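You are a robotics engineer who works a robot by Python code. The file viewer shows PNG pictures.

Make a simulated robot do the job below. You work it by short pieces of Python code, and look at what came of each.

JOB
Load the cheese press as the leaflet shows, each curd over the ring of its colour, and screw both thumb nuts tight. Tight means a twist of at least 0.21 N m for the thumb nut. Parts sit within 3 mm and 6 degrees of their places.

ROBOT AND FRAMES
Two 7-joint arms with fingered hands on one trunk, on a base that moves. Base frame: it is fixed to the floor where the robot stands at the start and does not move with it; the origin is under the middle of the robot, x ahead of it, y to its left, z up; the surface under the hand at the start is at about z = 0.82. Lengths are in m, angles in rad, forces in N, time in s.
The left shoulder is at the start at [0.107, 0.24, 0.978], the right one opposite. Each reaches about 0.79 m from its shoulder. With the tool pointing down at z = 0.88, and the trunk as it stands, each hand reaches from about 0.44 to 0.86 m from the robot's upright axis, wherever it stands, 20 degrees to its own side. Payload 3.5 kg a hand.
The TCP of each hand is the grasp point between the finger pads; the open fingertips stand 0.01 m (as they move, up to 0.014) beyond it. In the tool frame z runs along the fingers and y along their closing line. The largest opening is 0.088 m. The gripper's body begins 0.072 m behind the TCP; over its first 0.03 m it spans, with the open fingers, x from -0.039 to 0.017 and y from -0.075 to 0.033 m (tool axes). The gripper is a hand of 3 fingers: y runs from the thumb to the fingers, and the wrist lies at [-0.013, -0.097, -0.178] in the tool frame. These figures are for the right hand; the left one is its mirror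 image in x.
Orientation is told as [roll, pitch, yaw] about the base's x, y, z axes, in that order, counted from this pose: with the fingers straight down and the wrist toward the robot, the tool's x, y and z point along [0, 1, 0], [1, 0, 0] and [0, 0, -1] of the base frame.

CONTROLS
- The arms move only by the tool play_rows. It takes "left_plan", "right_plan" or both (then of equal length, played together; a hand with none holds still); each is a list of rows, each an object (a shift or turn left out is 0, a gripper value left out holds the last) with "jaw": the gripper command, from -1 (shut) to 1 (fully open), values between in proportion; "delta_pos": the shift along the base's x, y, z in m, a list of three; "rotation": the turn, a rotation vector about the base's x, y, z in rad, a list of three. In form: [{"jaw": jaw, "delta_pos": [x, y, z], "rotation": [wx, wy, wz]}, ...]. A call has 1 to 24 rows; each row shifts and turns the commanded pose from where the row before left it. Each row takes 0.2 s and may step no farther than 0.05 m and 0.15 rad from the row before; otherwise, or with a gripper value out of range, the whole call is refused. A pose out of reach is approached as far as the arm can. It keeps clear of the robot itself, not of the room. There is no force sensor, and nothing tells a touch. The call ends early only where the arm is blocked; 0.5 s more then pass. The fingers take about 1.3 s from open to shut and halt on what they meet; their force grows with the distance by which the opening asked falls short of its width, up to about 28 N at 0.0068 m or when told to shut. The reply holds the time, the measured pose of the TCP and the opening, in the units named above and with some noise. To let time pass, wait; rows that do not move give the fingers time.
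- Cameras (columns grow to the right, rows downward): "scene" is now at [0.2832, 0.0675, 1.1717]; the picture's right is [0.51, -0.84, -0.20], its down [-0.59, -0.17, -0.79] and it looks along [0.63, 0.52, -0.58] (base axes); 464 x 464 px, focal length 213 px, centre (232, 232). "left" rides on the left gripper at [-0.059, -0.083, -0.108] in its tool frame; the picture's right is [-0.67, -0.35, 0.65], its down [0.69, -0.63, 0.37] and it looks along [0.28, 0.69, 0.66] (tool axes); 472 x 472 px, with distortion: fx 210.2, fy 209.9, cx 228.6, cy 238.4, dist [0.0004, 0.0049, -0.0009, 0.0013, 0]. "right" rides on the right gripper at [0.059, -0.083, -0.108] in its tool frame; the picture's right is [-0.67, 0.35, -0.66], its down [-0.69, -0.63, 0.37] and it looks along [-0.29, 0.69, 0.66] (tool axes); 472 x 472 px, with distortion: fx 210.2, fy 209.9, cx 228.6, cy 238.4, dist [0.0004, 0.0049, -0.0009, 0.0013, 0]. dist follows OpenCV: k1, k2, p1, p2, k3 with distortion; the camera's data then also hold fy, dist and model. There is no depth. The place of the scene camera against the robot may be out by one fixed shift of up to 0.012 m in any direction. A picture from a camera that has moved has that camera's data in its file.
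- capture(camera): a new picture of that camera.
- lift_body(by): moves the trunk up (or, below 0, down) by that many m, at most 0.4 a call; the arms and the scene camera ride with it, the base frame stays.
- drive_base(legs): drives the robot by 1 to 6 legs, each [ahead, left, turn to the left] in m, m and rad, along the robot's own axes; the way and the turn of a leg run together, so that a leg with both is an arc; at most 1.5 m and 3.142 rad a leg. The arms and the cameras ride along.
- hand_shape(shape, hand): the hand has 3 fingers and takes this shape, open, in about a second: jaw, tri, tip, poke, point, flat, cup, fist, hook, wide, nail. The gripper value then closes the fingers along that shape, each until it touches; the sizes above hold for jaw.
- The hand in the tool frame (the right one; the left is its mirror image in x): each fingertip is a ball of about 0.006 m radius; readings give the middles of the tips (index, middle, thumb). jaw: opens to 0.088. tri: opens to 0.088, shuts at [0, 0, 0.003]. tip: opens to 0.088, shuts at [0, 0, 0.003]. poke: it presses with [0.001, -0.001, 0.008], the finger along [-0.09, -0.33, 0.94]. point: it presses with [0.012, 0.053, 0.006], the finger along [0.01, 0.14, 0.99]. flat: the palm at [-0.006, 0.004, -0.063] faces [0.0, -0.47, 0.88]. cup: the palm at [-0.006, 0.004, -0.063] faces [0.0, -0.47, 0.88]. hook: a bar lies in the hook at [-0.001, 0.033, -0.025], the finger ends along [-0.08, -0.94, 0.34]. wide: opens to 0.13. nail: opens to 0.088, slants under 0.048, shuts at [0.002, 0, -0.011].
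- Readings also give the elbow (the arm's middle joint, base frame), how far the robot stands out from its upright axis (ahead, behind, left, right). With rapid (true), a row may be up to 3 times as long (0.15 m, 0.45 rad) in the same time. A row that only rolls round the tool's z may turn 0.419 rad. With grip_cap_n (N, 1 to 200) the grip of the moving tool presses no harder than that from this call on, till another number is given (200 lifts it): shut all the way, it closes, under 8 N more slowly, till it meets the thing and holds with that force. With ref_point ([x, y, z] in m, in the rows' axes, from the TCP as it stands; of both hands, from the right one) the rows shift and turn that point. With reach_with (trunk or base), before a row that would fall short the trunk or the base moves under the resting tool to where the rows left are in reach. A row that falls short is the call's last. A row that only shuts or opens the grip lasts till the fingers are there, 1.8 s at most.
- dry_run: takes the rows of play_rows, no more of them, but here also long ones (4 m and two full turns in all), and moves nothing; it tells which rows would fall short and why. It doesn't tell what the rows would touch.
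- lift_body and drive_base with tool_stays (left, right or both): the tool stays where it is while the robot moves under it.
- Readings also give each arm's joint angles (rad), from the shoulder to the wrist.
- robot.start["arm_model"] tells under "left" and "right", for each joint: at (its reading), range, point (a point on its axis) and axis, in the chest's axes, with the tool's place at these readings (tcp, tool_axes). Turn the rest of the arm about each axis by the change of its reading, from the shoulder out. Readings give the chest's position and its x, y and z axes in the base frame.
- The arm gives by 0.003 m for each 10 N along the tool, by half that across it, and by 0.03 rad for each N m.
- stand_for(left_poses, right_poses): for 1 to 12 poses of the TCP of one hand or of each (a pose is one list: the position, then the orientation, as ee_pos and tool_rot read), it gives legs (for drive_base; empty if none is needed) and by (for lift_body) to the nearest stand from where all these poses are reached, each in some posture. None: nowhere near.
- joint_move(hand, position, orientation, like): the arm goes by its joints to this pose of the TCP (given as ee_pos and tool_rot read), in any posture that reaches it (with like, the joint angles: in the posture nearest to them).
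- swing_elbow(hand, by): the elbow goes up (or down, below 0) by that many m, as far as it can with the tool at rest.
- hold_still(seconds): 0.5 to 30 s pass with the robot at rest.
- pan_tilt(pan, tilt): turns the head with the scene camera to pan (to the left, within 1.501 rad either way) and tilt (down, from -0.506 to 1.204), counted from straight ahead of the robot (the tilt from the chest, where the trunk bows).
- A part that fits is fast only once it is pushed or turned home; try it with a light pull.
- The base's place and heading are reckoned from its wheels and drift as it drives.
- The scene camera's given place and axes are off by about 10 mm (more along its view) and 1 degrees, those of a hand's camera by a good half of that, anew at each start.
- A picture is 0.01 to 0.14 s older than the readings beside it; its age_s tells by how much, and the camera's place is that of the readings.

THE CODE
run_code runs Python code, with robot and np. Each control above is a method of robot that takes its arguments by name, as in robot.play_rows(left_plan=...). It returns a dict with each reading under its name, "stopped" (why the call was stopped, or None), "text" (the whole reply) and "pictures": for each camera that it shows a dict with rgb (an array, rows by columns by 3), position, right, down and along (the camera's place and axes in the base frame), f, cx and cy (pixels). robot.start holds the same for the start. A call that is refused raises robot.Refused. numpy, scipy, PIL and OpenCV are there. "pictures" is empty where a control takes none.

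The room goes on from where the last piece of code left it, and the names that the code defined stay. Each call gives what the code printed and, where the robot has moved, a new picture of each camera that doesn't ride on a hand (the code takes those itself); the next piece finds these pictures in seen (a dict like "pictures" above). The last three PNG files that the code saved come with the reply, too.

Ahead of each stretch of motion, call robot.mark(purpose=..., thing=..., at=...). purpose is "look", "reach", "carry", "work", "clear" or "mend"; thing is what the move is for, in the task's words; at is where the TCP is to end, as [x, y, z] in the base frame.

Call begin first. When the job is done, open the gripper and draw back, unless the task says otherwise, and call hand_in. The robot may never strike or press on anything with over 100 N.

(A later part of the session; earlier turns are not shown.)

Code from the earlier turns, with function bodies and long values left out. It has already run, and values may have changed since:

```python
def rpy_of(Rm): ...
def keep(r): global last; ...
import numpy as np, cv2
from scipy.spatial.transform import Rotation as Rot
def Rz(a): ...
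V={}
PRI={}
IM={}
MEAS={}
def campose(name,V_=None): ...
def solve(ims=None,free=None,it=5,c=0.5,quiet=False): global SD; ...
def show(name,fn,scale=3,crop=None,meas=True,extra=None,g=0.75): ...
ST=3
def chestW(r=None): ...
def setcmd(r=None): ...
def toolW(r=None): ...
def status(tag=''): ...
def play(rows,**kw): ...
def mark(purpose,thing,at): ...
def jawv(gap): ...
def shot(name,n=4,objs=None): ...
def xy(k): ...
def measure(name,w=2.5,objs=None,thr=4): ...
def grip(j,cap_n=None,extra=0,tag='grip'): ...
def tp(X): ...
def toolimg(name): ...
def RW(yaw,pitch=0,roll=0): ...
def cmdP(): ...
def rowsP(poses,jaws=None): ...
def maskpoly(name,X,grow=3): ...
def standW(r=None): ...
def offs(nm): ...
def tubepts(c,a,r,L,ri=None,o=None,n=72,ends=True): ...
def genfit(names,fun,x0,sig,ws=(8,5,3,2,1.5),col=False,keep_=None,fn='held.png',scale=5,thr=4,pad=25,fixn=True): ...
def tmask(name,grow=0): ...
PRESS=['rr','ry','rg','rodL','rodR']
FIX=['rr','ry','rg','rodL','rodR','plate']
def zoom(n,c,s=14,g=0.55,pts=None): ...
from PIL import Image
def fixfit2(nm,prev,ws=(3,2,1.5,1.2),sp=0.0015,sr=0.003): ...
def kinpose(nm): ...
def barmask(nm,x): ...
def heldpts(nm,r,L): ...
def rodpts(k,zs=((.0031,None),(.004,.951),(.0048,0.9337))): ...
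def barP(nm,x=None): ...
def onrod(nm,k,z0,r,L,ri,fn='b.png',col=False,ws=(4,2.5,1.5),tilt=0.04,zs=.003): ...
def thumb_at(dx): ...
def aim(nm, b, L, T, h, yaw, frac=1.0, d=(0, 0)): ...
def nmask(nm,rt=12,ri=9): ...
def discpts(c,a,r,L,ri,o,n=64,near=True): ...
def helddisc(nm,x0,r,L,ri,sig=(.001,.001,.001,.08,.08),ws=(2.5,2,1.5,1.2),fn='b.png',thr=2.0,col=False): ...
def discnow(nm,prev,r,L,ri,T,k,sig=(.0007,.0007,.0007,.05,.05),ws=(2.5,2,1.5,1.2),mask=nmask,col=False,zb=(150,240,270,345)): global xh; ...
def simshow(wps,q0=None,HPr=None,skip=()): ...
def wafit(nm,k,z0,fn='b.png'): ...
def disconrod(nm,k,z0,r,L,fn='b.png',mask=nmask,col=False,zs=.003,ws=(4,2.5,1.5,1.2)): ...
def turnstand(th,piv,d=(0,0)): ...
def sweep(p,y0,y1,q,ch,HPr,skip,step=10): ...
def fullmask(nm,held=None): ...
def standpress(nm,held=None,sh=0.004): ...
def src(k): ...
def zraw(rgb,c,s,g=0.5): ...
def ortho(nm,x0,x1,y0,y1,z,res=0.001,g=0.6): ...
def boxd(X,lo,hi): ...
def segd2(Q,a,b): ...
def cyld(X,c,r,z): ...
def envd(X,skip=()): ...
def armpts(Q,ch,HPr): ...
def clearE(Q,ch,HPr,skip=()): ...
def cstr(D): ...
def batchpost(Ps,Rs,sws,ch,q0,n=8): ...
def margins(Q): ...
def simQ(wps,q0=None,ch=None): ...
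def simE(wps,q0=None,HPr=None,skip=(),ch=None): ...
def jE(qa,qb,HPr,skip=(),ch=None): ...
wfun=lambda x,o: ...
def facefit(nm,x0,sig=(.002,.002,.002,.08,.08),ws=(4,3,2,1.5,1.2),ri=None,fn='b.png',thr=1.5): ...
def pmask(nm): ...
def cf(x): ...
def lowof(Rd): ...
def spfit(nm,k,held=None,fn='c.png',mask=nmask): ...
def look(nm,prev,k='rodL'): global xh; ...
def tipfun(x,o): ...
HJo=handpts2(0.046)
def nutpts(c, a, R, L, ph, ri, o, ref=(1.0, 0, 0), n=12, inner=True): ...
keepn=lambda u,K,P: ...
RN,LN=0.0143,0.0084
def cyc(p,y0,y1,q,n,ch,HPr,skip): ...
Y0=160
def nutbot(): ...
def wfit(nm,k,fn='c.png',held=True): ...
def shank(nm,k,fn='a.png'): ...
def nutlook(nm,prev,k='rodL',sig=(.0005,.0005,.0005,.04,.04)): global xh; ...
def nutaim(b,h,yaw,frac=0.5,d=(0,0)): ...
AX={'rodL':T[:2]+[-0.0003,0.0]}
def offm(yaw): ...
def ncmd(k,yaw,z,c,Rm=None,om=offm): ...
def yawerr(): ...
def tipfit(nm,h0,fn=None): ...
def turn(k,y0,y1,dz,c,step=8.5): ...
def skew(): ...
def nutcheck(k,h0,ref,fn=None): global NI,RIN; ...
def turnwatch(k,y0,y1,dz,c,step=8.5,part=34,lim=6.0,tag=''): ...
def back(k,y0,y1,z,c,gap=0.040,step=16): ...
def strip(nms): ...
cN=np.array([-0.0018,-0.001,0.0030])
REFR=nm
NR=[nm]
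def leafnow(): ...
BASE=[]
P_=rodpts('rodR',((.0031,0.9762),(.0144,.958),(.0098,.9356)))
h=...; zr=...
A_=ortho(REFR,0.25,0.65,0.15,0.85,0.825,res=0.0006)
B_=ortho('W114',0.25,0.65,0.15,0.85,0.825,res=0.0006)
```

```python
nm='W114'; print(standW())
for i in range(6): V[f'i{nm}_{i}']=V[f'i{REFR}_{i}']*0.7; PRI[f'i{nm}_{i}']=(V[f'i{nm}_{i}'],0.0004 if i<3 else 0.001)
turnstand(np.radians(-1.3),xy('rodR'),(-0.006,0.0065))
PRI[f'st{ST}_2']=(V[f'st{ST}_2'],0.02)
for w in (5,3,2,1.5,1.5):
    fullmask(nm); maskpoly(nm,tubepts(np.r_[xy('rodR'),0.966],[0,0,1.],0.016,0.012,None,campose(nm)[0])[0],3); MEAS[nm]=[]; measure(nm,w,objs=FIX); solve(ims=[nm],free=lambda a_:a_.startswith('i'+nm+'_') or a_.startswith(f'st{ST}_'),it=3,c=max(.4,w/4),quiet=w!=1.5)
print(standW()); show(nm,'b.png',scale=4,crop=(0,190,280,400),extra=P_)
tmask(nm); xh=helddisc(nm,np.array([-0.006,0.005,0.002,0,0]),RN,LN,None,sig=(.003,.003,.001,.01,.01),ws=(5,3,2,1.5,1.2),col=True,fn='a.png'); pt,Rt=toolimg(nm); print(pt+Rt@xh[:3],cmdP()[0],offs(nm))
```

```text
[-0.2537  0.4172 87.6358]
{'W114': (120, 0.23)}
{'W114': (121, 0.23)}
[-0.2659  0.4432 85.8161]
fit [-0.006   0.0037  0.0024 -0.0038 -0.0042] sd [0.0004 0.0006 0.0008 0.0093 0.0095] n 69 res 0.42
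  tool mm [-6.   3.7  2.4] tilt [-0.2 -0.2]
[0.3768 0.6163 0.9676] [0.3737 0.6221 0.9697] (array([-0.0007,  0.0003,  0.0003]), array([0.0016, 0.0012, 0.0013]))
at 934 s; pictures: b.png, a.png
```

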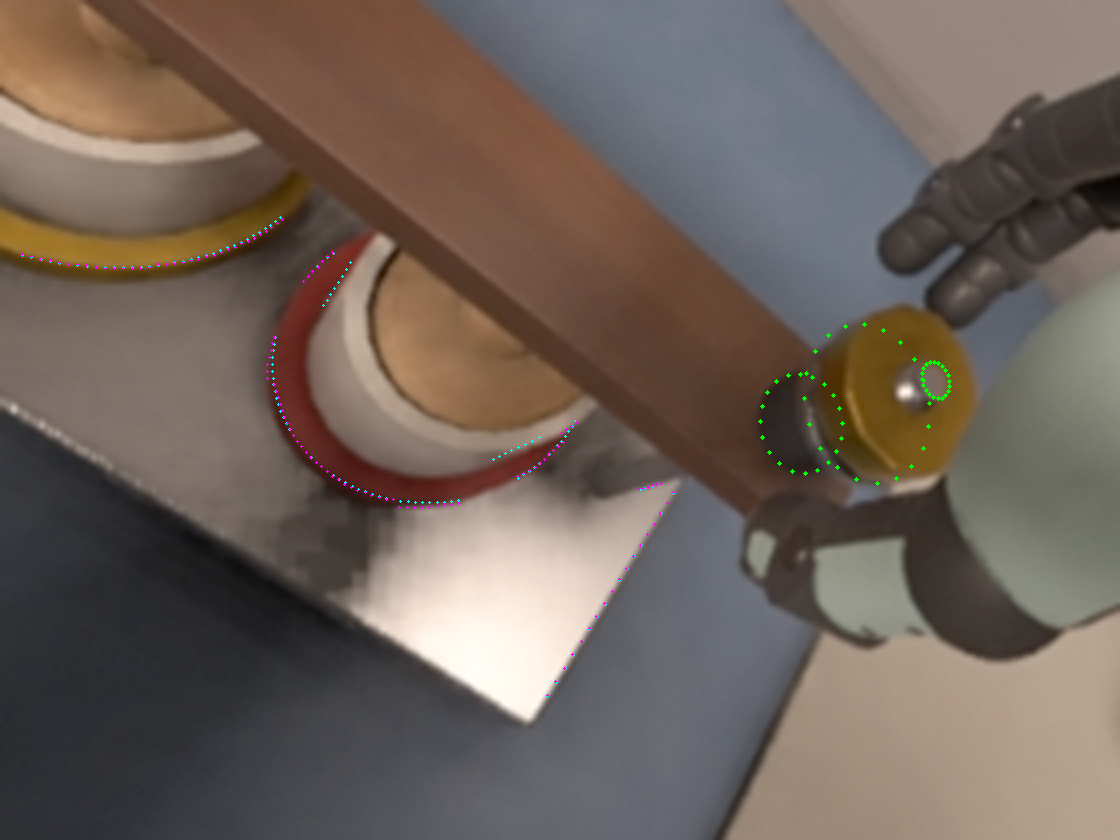

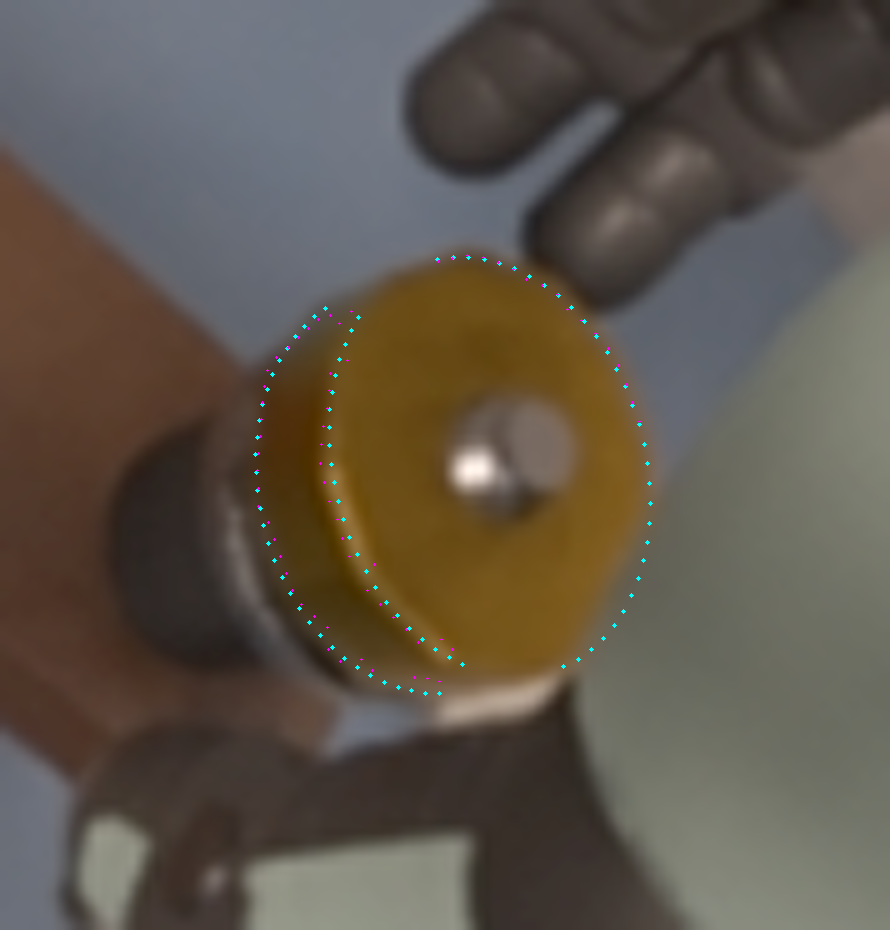

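```python
mark('work','thumb nut',np.r_[xy('rodR'),0.970])
cT2=np.array([-0.0018,-0.0008,0.003]); p0,R0_=cmdP(); Nw=p0+R0_@xh[:3]   # nut centre in the commanded frame
print(Nw)
def around(Nw,y0,y1,n,c0,c1=None):
    c1=c0 if c1 is None else c1
    return [(Nw+np.r_[offm(y0)-offm(y0+(y1-y0)*a),0]-RW(y0+(y1-y0)*a)@(c0+(c1-c0)*min(1,2*a)),RW(y0+(y1-y0)*a)) for a in np.arange(1,n+1)/n]
y_=np.degrees(rpy_of(R0_)[2]); ps=around(Nw,y_,40,6,xh[:3],cT2)
Q=simQ(ps); print(cstr(clearE(Q,chestW(),HJo,('rodR',))[0]))
play(rowsP(ps,[jawv(0.040)]*6)); status()
shot('X20',objs=PRESS); tmask('X20'); xh=helddisc('X20',np.r_[cT2,0,0],RN,LN,None,sig=(.002,.002,.0007,.01,.01),ws=(4,3,2,1.5,1.2),col=True,fn='a.png')
```

```text
[0.3774 0.6161 0.9674]
leaf 0.032 press 0.024
 t 936.0 tcp [0.3777 0.6174 0.9723] yaw 39.9 err mm [ 1.5 -1.3  1.9] mrad [2. 3. 1.] gap 0.0402 q [-0.81  1.06  0.54  1.92  1.04 -1.07  1.12] sw 93 clr 0.039 
fit [-0.0013 -0.0004  0.0033 -0.0008  0.0016] sd [0.0003 0.0004 0.0005 0.0093 0.0093] n 76 res 0.21
  tool mm [-1.3 -0.4  3.3] tilt [-0.   0.1]
at 936 s; pictures: scene, a.png
```

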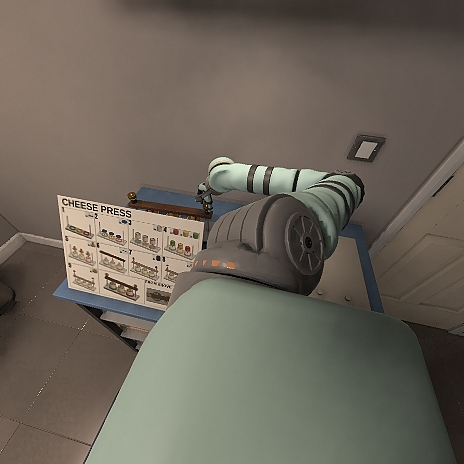

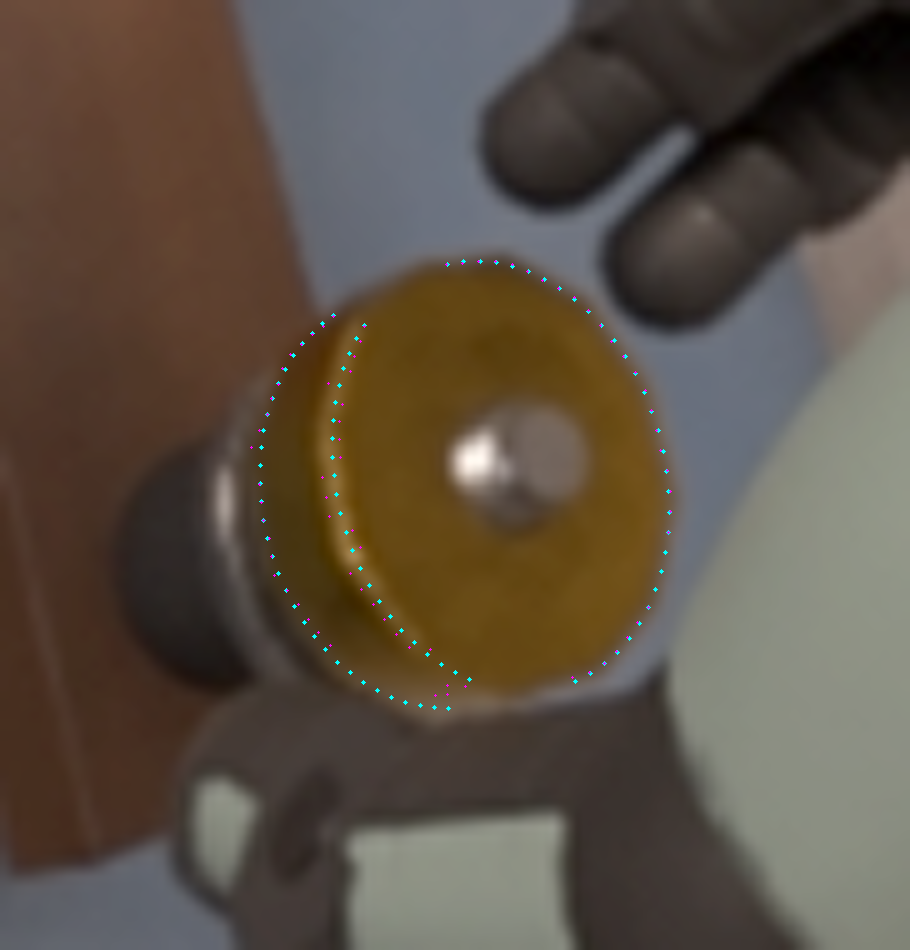

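```python
code='''
def rd(tag=''):
    e=(toolW()[0]-cmdP()[0])@cmdP()[1]*1000; print(f'{tag} yaw {np.degrees(rpy_of(cmdP()[1])[2]):.1f} lag {yawerr():.1f} skew {skew():.1f} err(tool)',e.round(1),'gap',last['right_finger_gap'],(np.array(last['right_fingertips'])*1000).round(1).tolist()); return yawerr(),e
def tstep(deg,c,n=1):
    p0,R0_=cmdP(); N=p0+R0_@c; Rs=[Rz(-np.radians(deg*(i+1)/n))@R0_ for i in range(n)]; play(rowsP([(N-R_@c,R_) for R_ in Rs]))
'''
exec(code); open('lib35.py','w').write(code)
l_open,e_open=rd('open')
play([dict(jaw=-1.0),dict(delta_pos=[0,0,0])],grip_cap_n=200); l0,e0=rd('shut')
cc=np.array([-0.0015,-0.0008,0.003])
for i in range(8):
    tstep(3,cc); l,e=rd('step')
    if l>l_open+13 or abs(skew()+2)>7 or np.linalg.norm((e-e_open)[:2])>3.5: break
shot('X21',objs=PRESS); Image.fromarray(zoom('X21',(170,245,265,335),10,0.6)).save('a.png')
```

```text
open yaw 40.0 lag -1.4 skew -1.9 err(tool) [-1.9  0.3 -1.9] gap 0.0402 [[5.0, 25.7, 2.8], [-9.1, 25.6, 4.3], [-0.2, -25.8, 2.1]]
shut yaw 40.0 lag -4.4 skew -3.0 err(tool) [-0.2  2.  -0.6] gap 0.0185 [[6.8, 14.0, 2.9], [-8.9, 14.7, 3.1], [1.9, -18.1, 3.2]]
step yaw 37.0 lag -8.0 skew -3.0 err(tool) [0.2 0.1 1.3] gap 0.0185 [[5.7, 13.6, 2.7], [-8.9, 14.7, 3.1], [1.4, -18.4, 2.1]]
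step yaw 34.0 lag -2.6 skew 0.3 err(tool) [ 4.   0.3 -1.3] gap 0.0159 [[8.5, 9.5, 2.0], [-9.8, 16.6, 4.6], [-0.9, -16.9, 1.7]]
at 939 s; pictures: scene, a.png
```

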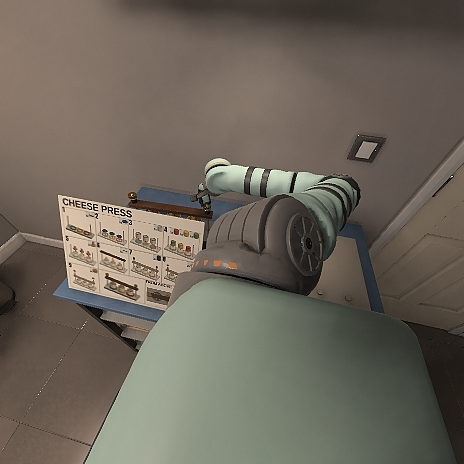

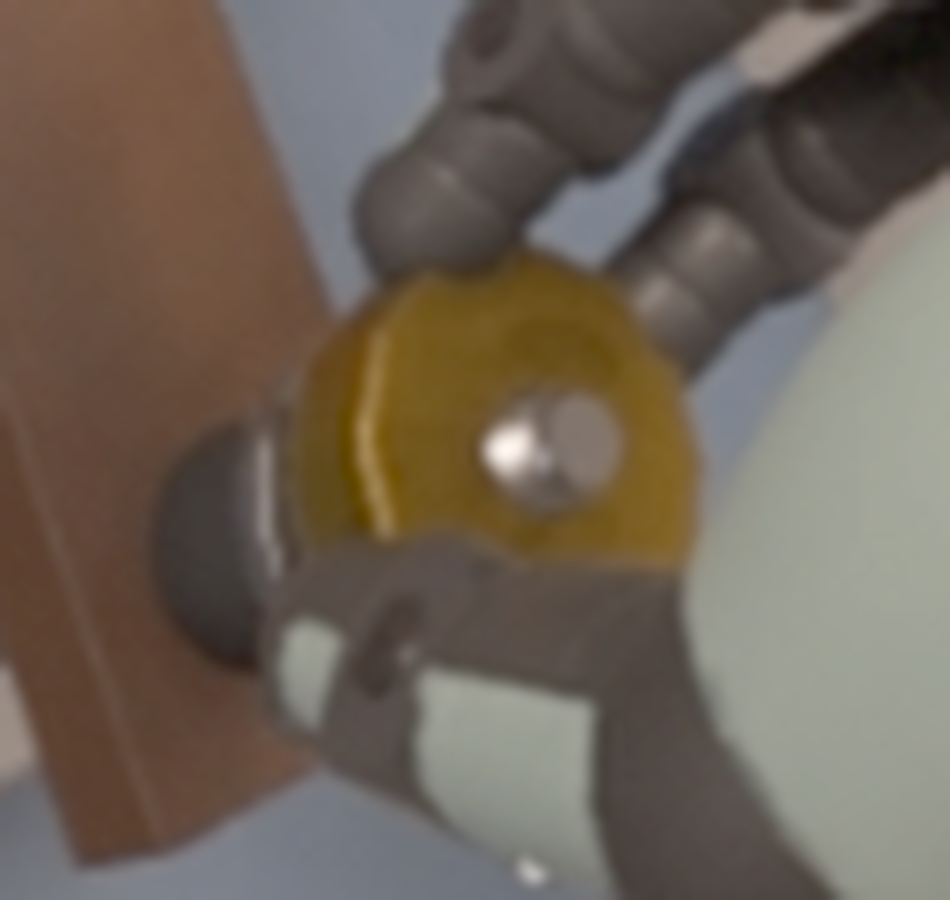

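```python
import linecache,re
def fsrc(name):
    best=None
    for k in linecache.cache:
        if k.startswith('code'):
            try: L=linecache.cache[k][2]
            except Exception: continue
            for i,l in enumerate(L):
                if l.startswith('def '+name+'('):
                    j=i+1
                    while j<len(L) and (L[j].startswith(' ') or L[j].strip()==''): j+=1
                    n=int(re.sub(r'\D','',k) or 0)
                    if best is None or n>=best[0]: best=(n,''.join(x if x.endswith('\n') else x+'\n' for x in L[i:j]))
    print(name,best[0] if best else None); print(best[1] if best else '')
for n in ['rd','tstep','yawerr','skew','turn','nutcheck','tipfit']: fsrc(n)
ks=sorted([k for k in linecache.cache if k.startswith('code')],key=lambda k:int(re.sub(r'\D','',k) or 0)); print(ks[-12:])
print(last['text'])
```

```text
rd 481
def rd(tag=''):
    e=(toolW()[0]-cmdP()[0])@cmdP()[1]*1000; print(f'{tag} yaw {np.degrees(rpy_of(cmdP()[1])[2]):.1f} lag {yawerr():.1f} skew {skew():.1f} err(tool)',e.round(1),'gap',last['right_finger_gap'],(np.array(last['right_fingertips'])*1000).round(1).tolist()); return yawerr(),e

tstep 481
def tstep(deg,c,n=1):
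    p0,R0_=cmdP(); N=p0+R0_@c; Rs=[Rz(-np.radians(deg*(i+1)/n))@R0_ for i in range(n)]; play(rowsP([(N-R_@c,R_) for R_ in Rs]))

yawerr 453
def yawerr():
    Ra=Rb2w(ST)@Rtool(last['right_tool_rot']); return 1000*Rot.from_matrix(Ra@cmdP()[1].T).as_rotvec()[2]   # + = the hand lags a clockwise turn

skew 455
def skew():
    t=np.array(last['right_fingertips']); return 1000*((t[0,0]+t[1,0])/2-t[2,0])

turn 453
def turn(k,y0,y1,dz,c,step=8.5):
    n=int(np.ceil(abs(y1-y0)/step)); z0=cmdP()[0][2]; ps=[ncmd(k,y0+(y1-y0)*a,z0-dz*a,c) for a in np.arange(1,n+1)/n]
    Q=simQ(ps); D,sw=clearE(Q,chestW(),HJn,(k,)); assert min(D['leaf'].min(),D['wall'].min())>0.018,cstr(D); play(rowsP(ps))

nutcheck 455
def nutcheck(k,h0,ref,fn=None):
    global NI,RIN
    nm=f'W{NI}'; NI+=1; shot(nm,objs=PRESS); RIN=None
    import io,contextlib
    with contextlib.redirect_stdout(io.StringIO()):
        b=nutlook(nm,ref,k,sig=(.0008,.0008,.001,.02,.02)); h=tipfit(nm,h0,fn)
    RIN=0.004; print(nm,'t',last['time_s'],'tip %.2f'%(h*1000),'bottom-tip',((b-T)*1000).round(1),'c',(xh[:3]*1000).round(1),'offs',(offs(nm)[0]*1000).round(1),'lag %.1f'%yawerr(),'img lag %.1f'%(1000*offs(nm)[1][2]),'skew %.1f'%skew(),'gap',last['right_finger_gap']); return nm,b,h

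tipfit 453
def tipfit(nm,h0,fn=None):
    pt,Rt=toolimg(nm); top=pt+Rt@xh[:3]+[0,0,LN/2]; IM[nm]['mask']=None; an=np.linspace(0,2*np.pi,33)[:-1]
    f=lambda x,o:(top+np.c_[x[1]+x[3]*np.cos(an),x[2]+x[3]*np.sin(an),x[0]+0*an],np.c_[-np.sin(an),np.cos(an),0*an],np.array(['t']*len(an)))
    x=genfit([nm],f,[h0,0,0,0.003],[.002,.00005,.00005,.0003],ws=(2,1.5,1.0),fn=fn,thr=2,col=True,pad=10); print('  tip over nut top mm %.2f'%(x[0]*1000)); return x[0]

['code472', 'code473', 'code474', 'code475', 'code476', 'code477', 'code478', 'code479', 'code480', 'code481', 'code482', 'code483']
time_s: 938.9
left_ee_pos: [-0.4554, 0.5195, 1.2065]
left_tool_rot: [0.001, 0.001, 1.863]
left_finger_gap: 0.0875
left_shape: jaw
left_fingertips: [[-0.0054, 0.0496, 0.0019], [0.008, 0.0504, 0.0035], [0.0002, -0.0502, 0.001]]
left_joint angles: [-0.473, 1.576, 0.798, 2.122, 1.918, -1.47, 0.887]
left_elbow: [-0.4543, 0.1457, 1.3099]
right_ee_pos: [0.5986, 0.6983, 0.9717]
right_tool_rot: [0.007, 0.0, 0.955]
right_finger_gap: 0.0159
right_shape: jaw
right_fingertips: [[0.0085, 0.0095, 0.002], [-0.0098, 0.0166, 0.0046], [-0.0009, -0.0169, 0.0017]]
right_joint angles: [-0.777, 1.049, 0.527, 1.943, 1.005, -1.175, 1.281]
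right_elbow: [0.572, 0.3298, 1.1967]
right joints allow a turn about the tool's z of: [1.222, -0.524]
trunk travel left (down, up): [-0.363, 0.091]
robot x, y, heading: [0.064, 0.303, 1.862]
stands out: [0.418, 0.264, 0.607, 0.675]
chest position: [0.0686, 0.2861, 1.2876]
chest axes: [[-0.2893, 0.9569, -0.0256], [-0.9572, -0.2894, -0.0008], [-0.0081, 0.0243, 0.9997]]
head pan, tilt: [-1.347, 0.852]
at 939 s; pictures: none, as the robot has not moved
```

```python
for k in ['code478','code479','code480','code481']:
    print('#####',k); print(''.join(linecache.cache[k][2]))
p=shot('X22',objs=PRESS)
from PIL import Image
Image.fromarray(p['rgb'].astype(np.uint8)).resize((944,944),Image.LANCZOS).save('/tmp/a.png')
rd('now')
```

```text
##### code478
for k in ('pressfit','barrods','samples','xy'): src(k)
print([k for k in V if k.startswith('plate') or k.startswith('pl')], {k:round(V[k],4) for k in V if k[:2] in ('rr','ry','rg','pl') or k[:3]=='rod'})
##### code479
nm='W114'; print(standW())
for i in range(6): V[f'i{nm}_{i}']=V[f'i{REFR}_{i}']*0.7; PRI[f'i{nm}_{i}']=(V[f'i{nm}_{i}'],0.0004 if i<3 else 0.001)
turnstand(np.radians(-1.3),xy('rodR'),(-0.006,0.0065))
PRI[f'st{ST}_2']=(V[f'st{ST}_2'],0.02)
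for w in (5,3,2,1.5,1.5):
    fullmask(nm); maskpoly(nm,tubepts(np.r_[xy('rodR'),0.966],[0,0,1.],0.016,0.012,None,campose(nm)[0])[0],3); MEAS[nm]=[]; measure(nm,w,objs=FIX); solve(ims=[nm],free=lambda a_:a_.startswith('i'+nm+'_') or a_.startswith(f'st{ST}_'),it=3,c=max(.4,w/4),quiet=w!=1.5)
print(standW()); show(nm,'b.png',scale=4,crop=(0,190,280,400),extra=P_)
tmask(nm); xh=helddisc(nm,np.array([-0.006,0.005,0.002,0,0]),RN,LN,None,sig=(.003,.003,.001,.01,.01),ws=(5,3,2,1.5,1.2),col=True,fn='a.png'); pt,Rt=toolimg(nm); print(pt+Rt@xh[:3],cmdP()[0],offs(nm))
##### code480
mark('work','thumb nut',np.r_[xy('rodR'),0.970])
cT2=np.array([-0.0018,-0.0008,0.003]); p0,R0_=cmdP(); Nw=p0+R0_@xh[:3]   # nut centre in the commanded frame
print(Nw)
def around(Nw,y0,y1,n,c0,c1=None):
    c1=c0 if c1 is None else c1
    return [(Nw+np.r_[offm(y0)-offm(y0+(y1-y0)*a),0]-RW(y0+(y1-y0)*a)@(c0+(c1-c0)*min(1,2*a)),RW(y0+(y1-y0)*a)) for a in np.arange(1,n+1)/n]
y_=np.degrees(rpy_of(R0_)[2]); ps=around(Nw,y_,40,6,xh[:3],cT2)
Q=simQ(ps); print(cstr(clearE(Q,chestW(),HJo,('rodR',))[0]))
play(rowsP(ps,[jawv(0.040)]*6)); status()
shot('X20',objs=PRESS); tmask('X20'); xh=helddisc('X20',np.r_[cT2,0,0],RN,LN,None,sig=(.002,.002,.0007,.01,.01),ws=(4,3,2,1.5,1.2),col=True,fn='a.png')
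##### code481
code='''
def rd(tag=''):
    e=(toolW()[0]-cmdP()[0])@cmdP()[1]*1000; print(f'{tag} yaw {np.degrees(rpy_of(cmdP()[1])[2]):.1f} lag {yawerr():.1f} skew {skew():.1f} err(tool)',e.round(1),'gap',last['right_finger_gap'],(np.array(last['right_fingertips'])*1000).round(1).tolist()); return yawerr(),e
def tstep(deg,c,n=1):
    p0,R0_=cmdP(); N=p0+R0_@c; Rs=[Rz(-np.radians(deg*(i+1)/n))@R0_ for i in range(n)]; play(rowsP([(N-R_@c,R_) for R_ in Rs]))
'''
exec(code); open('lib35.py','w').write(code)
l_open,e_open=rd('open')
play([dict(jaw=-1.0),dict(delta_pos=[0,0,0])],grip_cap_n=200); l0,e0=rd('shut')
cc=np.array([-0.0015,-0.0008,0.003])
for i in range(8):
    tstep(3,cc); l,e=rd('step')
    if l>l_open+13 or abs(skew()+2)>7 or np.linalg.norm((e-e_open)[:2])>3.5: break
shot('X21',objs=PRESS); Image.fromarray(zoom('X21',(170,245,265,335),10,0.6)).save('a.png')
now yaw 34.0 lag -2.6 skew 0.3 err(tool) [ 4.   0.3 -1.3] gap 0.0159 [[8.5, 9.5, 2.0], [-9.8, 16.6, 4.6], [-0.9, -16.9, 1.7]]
at 939 s; pictures: a.png
```

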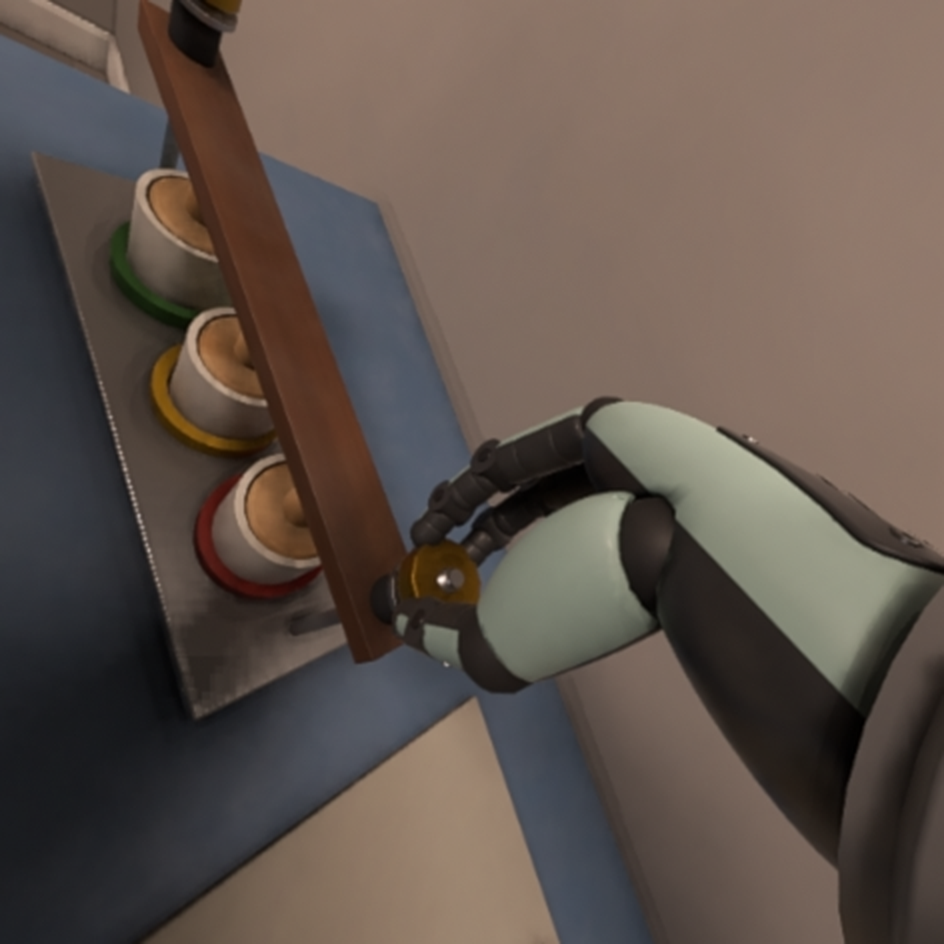

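```python
Image.fromarray(zoom('X22',(175,235,275,335),9,0.6)).save('a.png')
Image.fromarray(zoom('X20',(175,235,275,335),9,0.6)).save('b.png')
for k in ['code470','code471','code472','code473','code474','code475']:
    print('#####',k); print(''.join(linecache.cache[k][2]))
```

```text
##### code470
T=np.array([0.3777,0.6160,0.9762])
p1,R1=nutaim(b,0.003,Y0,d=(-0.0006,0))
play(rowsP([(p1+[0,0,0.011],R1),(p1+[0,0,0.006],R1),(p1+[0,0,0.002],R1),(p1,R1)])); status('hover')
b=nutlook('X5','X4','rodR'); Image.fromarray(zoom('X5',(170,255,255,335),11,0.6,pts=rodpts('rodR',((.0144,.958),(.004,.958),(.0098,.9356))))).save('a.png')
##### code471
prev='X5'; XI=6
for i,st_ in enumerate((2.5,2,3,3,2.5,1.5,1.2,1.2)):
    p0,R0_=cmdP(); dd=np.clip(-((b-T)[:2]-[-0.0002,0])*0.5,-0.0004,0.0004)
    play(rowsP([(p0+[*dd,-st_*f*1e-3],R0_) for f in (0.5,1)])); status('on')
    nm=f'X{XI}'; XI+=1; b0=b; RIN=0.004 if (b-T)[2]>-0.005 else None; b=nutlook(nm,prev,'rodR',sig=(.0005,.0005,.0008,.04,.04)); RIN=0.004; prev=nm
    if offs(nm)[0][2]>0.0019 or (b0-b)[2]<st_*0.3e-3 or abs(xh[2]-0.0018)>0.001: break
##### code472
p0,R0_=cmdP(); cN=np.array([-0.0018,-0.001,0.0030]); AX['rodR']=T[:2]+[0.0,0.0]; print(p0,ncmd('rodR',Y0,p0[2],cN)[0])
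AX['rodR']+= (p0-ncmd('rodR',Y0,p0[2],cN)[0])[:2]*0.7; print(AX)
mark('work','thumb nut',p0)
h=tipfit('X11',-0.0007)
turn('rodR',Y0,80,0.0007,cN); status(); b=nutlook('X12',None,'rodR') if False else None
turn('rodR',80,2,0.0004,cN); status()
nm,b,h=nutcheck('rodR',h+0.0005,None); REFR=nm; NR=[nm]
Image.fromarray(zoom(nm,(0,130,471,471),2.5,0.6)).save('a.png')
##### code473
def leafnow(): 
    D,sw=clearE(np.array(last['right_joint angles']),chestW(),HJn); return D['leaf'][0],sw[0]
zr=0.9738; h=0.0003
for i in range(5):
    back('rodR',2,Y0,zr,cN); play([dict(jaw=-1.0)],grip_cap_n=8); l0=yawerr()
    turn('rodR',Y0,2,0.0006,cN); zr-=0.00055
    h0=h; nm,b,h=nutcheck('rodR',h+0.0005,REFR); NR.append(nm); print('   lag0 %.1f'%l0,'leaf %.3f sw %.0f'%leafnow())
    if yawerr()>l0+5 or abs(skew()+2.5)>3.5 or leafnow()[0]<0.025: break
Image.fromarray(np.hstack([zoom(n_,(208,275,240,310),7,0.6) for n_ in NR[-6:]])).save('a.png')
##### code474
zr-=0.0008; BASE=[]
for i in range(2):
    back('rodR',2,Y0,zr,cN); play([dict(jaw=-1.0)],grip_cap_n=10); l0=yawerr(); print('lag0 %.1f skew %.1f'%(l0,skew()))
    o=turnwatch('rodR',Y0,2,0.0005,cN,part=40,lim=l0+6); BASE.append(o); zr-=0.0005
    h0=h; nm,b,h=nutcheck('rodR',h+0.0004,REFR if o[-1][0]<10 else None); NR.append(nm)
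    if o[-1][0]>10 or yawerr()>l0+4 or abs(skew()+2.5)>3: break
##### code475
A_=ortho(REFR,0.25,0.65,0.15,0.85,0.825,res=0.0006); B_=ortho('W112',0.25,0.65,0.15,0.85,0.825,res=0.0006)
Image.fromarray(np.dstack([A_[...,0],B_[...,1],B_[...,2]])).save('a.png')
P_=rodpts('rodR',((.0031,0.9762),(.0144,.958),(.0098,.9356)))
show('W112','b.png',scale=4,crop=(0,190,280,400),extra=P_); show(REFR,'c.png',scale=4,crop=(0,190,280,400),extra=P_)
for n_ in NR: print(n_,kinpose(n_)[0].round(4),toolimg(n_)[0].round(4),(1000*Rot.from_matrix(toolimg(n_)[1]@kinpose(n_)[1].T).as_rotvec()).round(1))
at 939 s; pictures: a.png, b.png
```

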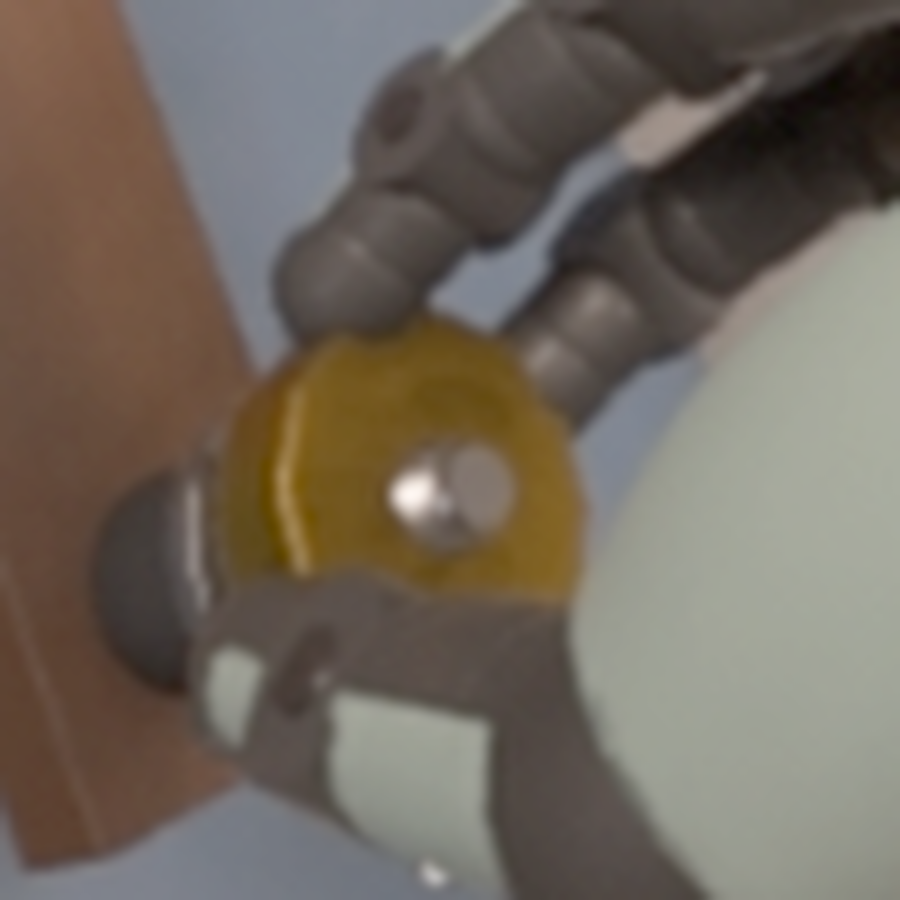

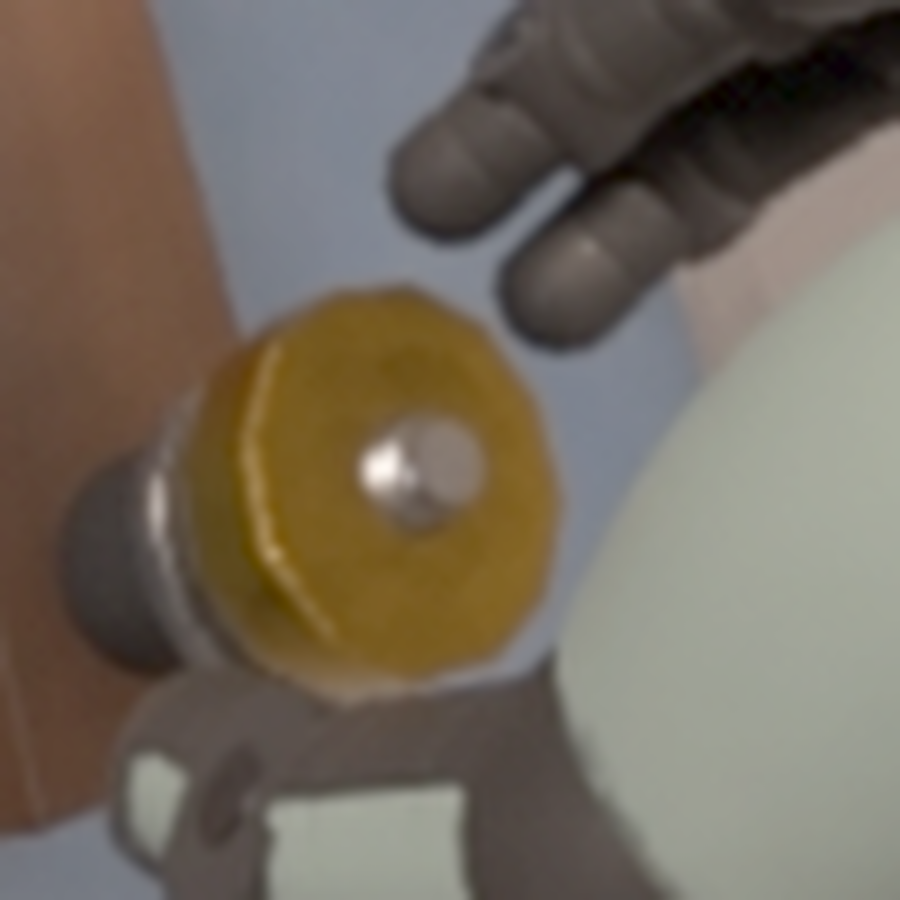

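```python
for n in ['helddisc','offs','toolimg','fixfit','fixfit2','tmask','nutpts','turnstand','kinpose','campose','zoom','nutlook']: fsrc(n)
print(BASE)
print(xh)
```

```text
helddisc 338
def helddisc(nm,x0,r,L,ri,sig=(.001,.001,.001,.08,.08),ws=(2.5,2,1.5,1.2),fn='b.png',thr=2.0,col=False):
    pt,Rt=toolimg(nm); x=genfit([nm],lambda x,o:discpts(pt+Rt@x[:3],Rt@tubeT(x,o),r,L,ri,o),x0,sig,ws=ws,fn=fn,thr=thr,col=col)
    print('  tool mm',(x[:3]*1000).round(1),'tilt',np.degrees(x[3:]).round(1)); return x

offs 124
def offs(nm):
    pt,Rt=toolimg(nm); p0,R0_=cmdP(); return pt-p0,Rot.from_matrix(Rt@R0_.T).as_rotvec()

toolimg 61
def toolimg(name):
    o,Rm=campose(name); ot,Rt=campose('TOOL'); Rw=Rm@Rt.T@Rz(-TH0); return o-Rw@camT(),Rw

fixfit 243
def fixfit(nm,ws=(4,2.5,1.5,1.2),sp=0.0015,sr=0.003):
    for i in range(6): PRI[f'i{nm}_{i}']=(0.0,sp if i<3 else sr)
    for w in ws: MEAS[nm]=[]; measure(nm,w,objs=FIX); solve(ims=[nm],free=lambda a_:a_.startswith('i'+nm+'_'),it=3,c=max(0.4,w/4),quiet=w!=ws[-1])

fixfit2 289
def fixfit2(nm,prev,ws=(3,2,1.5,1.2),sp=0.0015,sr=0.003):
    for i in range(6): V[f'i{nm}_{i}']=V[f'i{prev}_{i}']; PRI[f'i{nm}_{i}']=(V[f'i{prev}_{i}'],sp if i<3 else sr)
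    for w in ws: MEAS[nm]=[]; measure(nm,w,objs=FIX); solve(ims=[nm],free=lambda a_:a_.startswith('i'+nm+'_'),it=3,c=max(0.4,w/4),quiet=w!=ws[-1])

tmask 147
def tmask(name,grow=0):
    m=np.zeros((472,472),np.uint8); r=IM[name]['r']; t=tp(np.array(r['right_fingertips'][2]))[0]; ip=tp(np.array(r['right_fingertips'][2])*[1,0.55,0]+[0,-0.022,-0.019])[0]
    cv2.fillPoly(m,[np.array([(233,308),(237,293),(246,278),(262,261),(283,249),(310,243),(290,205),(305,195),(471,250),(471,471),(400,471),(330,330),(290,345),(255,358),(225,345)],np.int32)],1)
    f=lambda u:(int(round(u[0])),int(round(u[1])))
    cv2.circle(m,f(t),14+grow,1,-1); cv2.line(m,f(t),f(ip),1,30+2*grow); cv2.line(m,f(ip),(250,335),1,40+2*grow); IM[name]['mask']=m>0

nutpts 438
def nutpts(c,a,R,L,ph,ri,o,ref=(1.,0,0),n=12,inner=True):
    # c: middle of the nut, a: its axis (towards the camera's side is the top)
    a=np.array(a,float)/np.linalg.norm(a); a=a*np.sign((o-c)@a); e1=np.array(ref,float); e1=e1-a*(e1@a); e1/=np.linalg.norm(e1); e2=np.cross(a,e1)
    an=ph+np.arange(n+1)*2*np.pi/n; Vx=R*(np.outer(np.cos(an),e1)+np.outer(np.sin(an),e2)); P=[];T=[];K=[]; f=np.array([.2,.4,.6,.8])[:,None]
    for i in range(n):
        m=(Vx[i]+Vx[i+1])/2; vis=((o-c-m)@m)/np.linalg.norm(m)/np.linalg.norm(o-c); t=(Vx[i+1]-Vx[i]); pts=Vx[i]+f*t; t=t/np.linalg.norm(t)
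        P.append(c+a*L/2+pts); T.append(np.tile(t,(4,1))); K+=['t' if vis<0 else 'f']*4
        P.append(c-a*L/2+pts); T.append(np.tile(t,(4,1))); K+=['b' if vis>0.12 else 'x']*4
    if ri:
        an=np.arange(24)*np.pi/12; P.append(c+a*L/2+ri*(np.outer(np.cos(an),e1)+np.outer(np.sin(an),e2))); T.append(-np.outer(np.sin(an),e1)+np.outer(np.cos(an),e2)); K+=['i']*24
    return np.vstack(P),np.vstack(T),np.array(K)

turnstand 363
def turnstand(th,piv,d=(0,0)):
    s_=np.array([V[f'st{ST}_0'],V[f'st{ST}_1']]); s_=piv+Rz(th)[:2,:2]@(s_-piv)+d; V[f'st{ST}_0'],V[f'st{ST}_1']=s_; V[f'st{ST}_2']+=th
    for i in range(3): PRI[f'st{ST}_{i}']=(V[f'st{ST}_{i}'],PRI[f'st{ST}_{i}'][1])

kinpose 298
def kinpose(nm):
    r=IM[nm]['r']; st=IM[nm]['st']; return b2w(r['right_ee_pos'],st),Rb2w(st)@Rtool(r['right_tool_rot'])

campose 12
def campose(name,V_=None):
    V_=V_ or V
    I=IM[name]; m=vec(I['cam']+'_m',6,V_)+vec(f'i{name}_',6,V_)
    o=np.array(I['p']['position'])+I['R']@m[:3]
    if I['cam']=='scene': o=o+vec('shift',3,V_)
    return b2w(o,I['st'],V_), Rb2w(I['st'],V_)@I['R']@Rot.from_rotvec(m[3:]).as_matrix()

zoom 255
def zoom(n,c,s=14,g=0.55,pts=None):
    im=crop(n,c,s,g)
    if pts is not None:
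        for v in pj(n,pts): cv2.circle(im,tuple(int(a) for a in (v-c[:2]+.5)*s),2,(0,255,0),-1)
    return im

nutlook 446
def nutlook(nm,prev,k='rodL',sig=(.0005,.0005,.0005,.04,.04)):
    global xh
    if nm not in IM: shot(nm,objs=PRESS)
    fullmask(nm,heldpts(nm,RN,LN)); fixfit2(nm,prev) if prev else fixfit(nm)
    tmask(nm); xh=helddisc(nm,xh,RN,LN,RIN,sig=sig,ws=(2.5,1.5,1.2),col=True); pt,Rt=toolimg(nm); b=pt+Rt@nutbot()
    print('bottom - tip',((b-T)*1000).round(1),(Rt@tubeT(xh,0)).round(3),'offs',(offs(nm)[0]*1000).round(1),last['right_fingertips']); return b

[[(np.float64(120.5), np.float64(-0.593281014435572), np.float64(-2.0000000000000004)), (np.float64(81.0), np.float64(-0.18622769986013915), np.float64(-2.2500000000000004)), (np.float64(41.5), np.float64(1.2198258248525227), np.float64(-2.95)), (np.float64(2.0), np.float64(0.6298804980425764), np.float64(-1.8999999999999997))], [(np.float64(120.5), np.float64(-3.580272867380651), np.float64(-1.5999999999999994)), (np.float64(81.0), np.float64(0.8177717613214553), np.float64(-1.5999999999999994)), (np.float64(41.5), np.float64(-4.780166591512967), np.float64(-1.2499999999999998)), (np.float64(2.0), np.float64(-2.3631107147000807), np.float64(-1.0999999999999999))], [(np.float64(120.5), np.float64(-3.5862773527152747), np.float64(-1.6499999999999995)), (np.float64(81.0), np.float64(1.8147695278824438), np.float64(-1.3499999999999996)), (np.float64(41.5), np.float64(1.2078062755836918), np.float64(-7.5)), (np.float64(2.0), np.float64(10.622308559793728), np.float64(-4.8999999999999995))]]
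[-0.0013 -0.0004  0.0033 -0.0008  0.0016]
at 939 s; pictures: none, as the robot has not moved
```

```python
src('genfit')
def nutphase(nm,c0,fn=None,sig=(.001,.001,.0005),hole=()):
    tmask(nm); r=IM[nm]['r']; m=IM[nm]['mask'].astype(np.uint8)
    for t in r['right_fingertips'][:2]:
        u=tp(np.array(t))[0]; cv2.circle(m,(int(round(u[0])),int(round(u[1]))),9,1,-1)
    IM[nm]['mask']=m>0
    pt,Rt=toolimg(nm); res=[]
    import io,contextlib
    for ph in np.radians(np.arange(0,30,5.)):
        with contextlib.redirect_stdout(io.StringIO()) as s:
            x=genfit([nm],lambda x,o:nutpts(pt+Rt@x[:3],[0,0,1.],0.0147,LN,x[3],None,o),[*c0,ph],[*sig,0.2],ws=(2,1.5,1.2),fn=fn,thr=2,col=True)
        print(nm,np.degrees(ph).round(),(x[:3]*1000).round(1),np.degrees(x[3]).round(1),s.getvalue().strip()[-60:])
print(RN,LN)
for i in range(6): V[f'iX22_{i}']=V[f'iX20_{i}']=V[f'iW114_{i}']
nutphase('X20',[-.0013,-.0004,.0033]); nutphase('X22',[-.005,-.0004,.0033],'a.png')
```

```text
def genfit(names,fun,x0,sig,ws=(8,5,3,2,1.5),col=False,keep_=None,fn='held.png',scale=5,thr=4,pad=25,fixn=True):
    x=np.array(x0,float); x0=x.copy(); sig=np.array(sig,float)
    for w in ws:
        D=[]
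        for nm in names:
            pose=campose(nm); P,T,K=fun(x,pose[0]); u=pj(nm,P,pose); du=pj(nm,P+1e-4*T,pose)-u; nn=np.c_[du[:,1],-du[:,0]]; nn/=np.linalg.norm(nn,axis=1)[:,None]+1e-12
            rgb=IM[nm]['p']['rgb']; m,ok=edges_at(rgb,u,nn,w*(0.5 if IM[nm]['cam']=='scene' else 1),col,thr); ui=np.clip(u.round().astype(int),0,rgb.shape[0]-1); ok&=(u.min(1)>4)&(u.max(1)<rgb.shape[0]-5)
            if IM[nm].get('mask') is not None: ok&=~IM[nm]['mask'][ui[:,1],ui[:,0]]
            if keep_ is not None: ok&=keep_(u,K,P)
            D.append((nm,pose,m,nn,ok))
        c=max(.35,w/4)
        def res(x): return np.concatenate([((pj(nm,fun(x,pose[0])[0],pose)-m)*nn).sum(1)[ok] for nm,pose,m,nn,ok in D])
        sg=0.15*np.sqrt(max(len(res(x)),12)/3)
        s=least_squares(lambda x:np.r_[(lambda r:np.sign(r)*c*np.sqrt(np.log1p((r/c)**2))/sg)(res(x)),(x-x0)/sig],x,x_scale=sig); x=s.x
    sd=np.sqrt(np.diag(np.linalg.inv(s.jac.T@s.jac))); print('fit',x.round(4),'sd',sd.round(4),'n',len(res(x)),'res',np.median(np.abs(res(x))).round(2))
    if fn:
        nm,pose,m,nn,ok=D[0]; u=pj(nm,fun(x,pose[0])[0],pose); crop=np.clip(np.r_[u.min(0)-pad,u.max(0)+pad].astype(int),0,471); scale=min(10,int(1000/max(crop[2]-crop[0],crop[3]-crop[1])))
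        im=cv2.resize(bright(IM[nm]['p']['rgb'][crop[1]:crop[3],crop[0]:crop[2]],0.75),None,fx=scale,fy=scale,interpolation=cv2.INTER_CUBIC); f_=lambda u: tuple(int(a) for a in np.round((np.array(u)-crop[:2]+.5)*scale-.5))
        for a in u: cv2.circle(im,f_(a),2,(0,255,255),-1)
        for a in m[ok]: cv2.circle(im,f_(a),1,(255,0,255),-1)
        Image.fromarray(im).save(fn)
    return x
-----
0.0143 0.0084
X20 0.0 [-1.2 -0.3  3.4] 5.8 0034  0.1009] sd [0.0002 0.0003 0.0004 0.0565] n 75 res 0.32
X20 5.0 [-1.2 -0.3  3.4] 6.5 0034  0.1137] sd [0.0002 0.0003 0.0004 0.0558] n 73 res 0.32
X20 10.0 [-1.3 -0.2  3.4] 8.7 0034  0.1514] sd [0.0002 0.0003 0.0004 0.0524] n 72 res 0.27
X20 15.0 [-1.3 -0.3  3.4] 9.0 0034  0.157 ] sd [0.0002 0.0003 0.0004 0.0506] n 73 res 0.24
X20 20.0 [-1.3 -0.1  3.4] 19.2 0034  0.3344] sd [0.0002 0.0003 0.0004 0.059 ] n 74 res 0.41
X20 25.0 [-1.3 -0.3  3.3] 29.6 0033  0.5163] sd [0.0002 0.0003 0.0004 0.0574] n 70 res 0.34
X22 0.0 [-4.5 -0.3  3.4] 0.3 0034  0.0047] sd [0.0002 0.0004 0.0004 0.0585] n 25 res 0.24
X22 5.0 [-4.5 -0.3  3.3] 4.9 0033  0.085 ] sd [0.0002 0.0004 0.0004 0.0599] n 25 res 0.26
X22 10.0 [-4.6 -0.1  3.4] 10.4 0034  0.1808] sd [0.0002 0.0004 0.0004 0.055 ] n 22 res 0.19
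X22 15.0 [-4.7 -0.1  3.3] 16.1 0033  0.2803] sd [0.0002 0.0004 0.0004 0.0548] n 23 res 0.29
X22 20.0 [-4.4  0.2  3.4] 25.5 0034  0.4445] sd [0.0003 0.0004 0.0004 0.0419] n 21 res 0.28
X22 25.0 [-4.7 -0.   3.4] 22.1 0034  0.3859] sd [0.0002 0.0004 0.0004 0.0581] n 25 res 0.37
at 939 s; pictures: a.png
```

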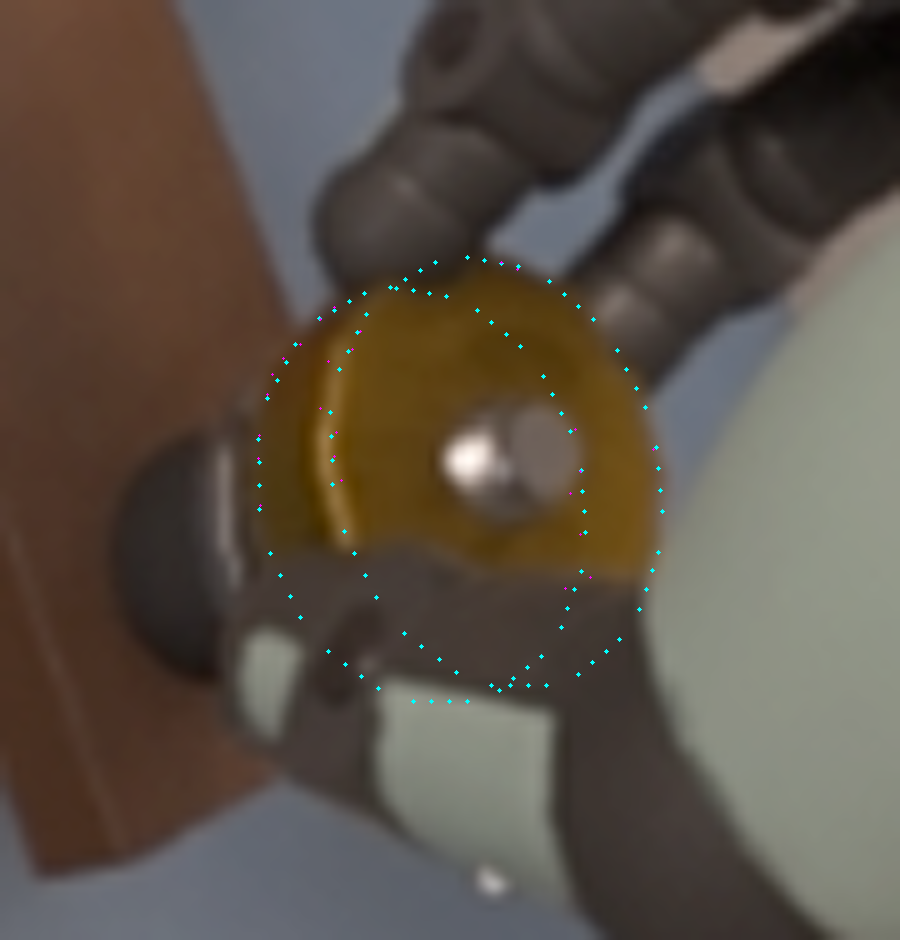

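```python
mark('mend','thumb nut',cmdP()[0])
play([dict(jaw=float(jawv(0.034))),dict(delta_pos=[0,0,0])]); l_open,e_open=rd('open')
shot('X23',objs=PRESS)
for i in range(6): V[f'iX23_{i}']=V[f'iW114_{i}']
tmask('X23'); xh=helddisc('X23',np.r_[0.0,-0.0004,0.0033,0,0],RN,LN,None,sig=(.002,.002,.0007,.01,.01),ws=(4,3,2,1.5,1.2),col=True,fn='a.png')
Image.fromarray(zoom('X23',(175,235,275,335),9,0.6)).save('b.png')
```

```text
open yaw 34.0 lag -4.6 skew -2.0 err(tool) [-2.7 -0.1 -0.6] gap 0.0354 [[6.9, 23.6, 3.6], [-9.3, 23.0, 3.5], [0.8, -24.7, 2.5]]
fit [-0.0009 -0.0011  0.0033 -0.0048 -0.0051] sd [0.0003 0.0004 0.0005 0.0088 0.0093] n 74 res 0.29
  tool mm [-0.9 -1.1  3.3] tilt [-0.3 -0.3]
at 940 s; pictures: scene, a.png, b.png
```

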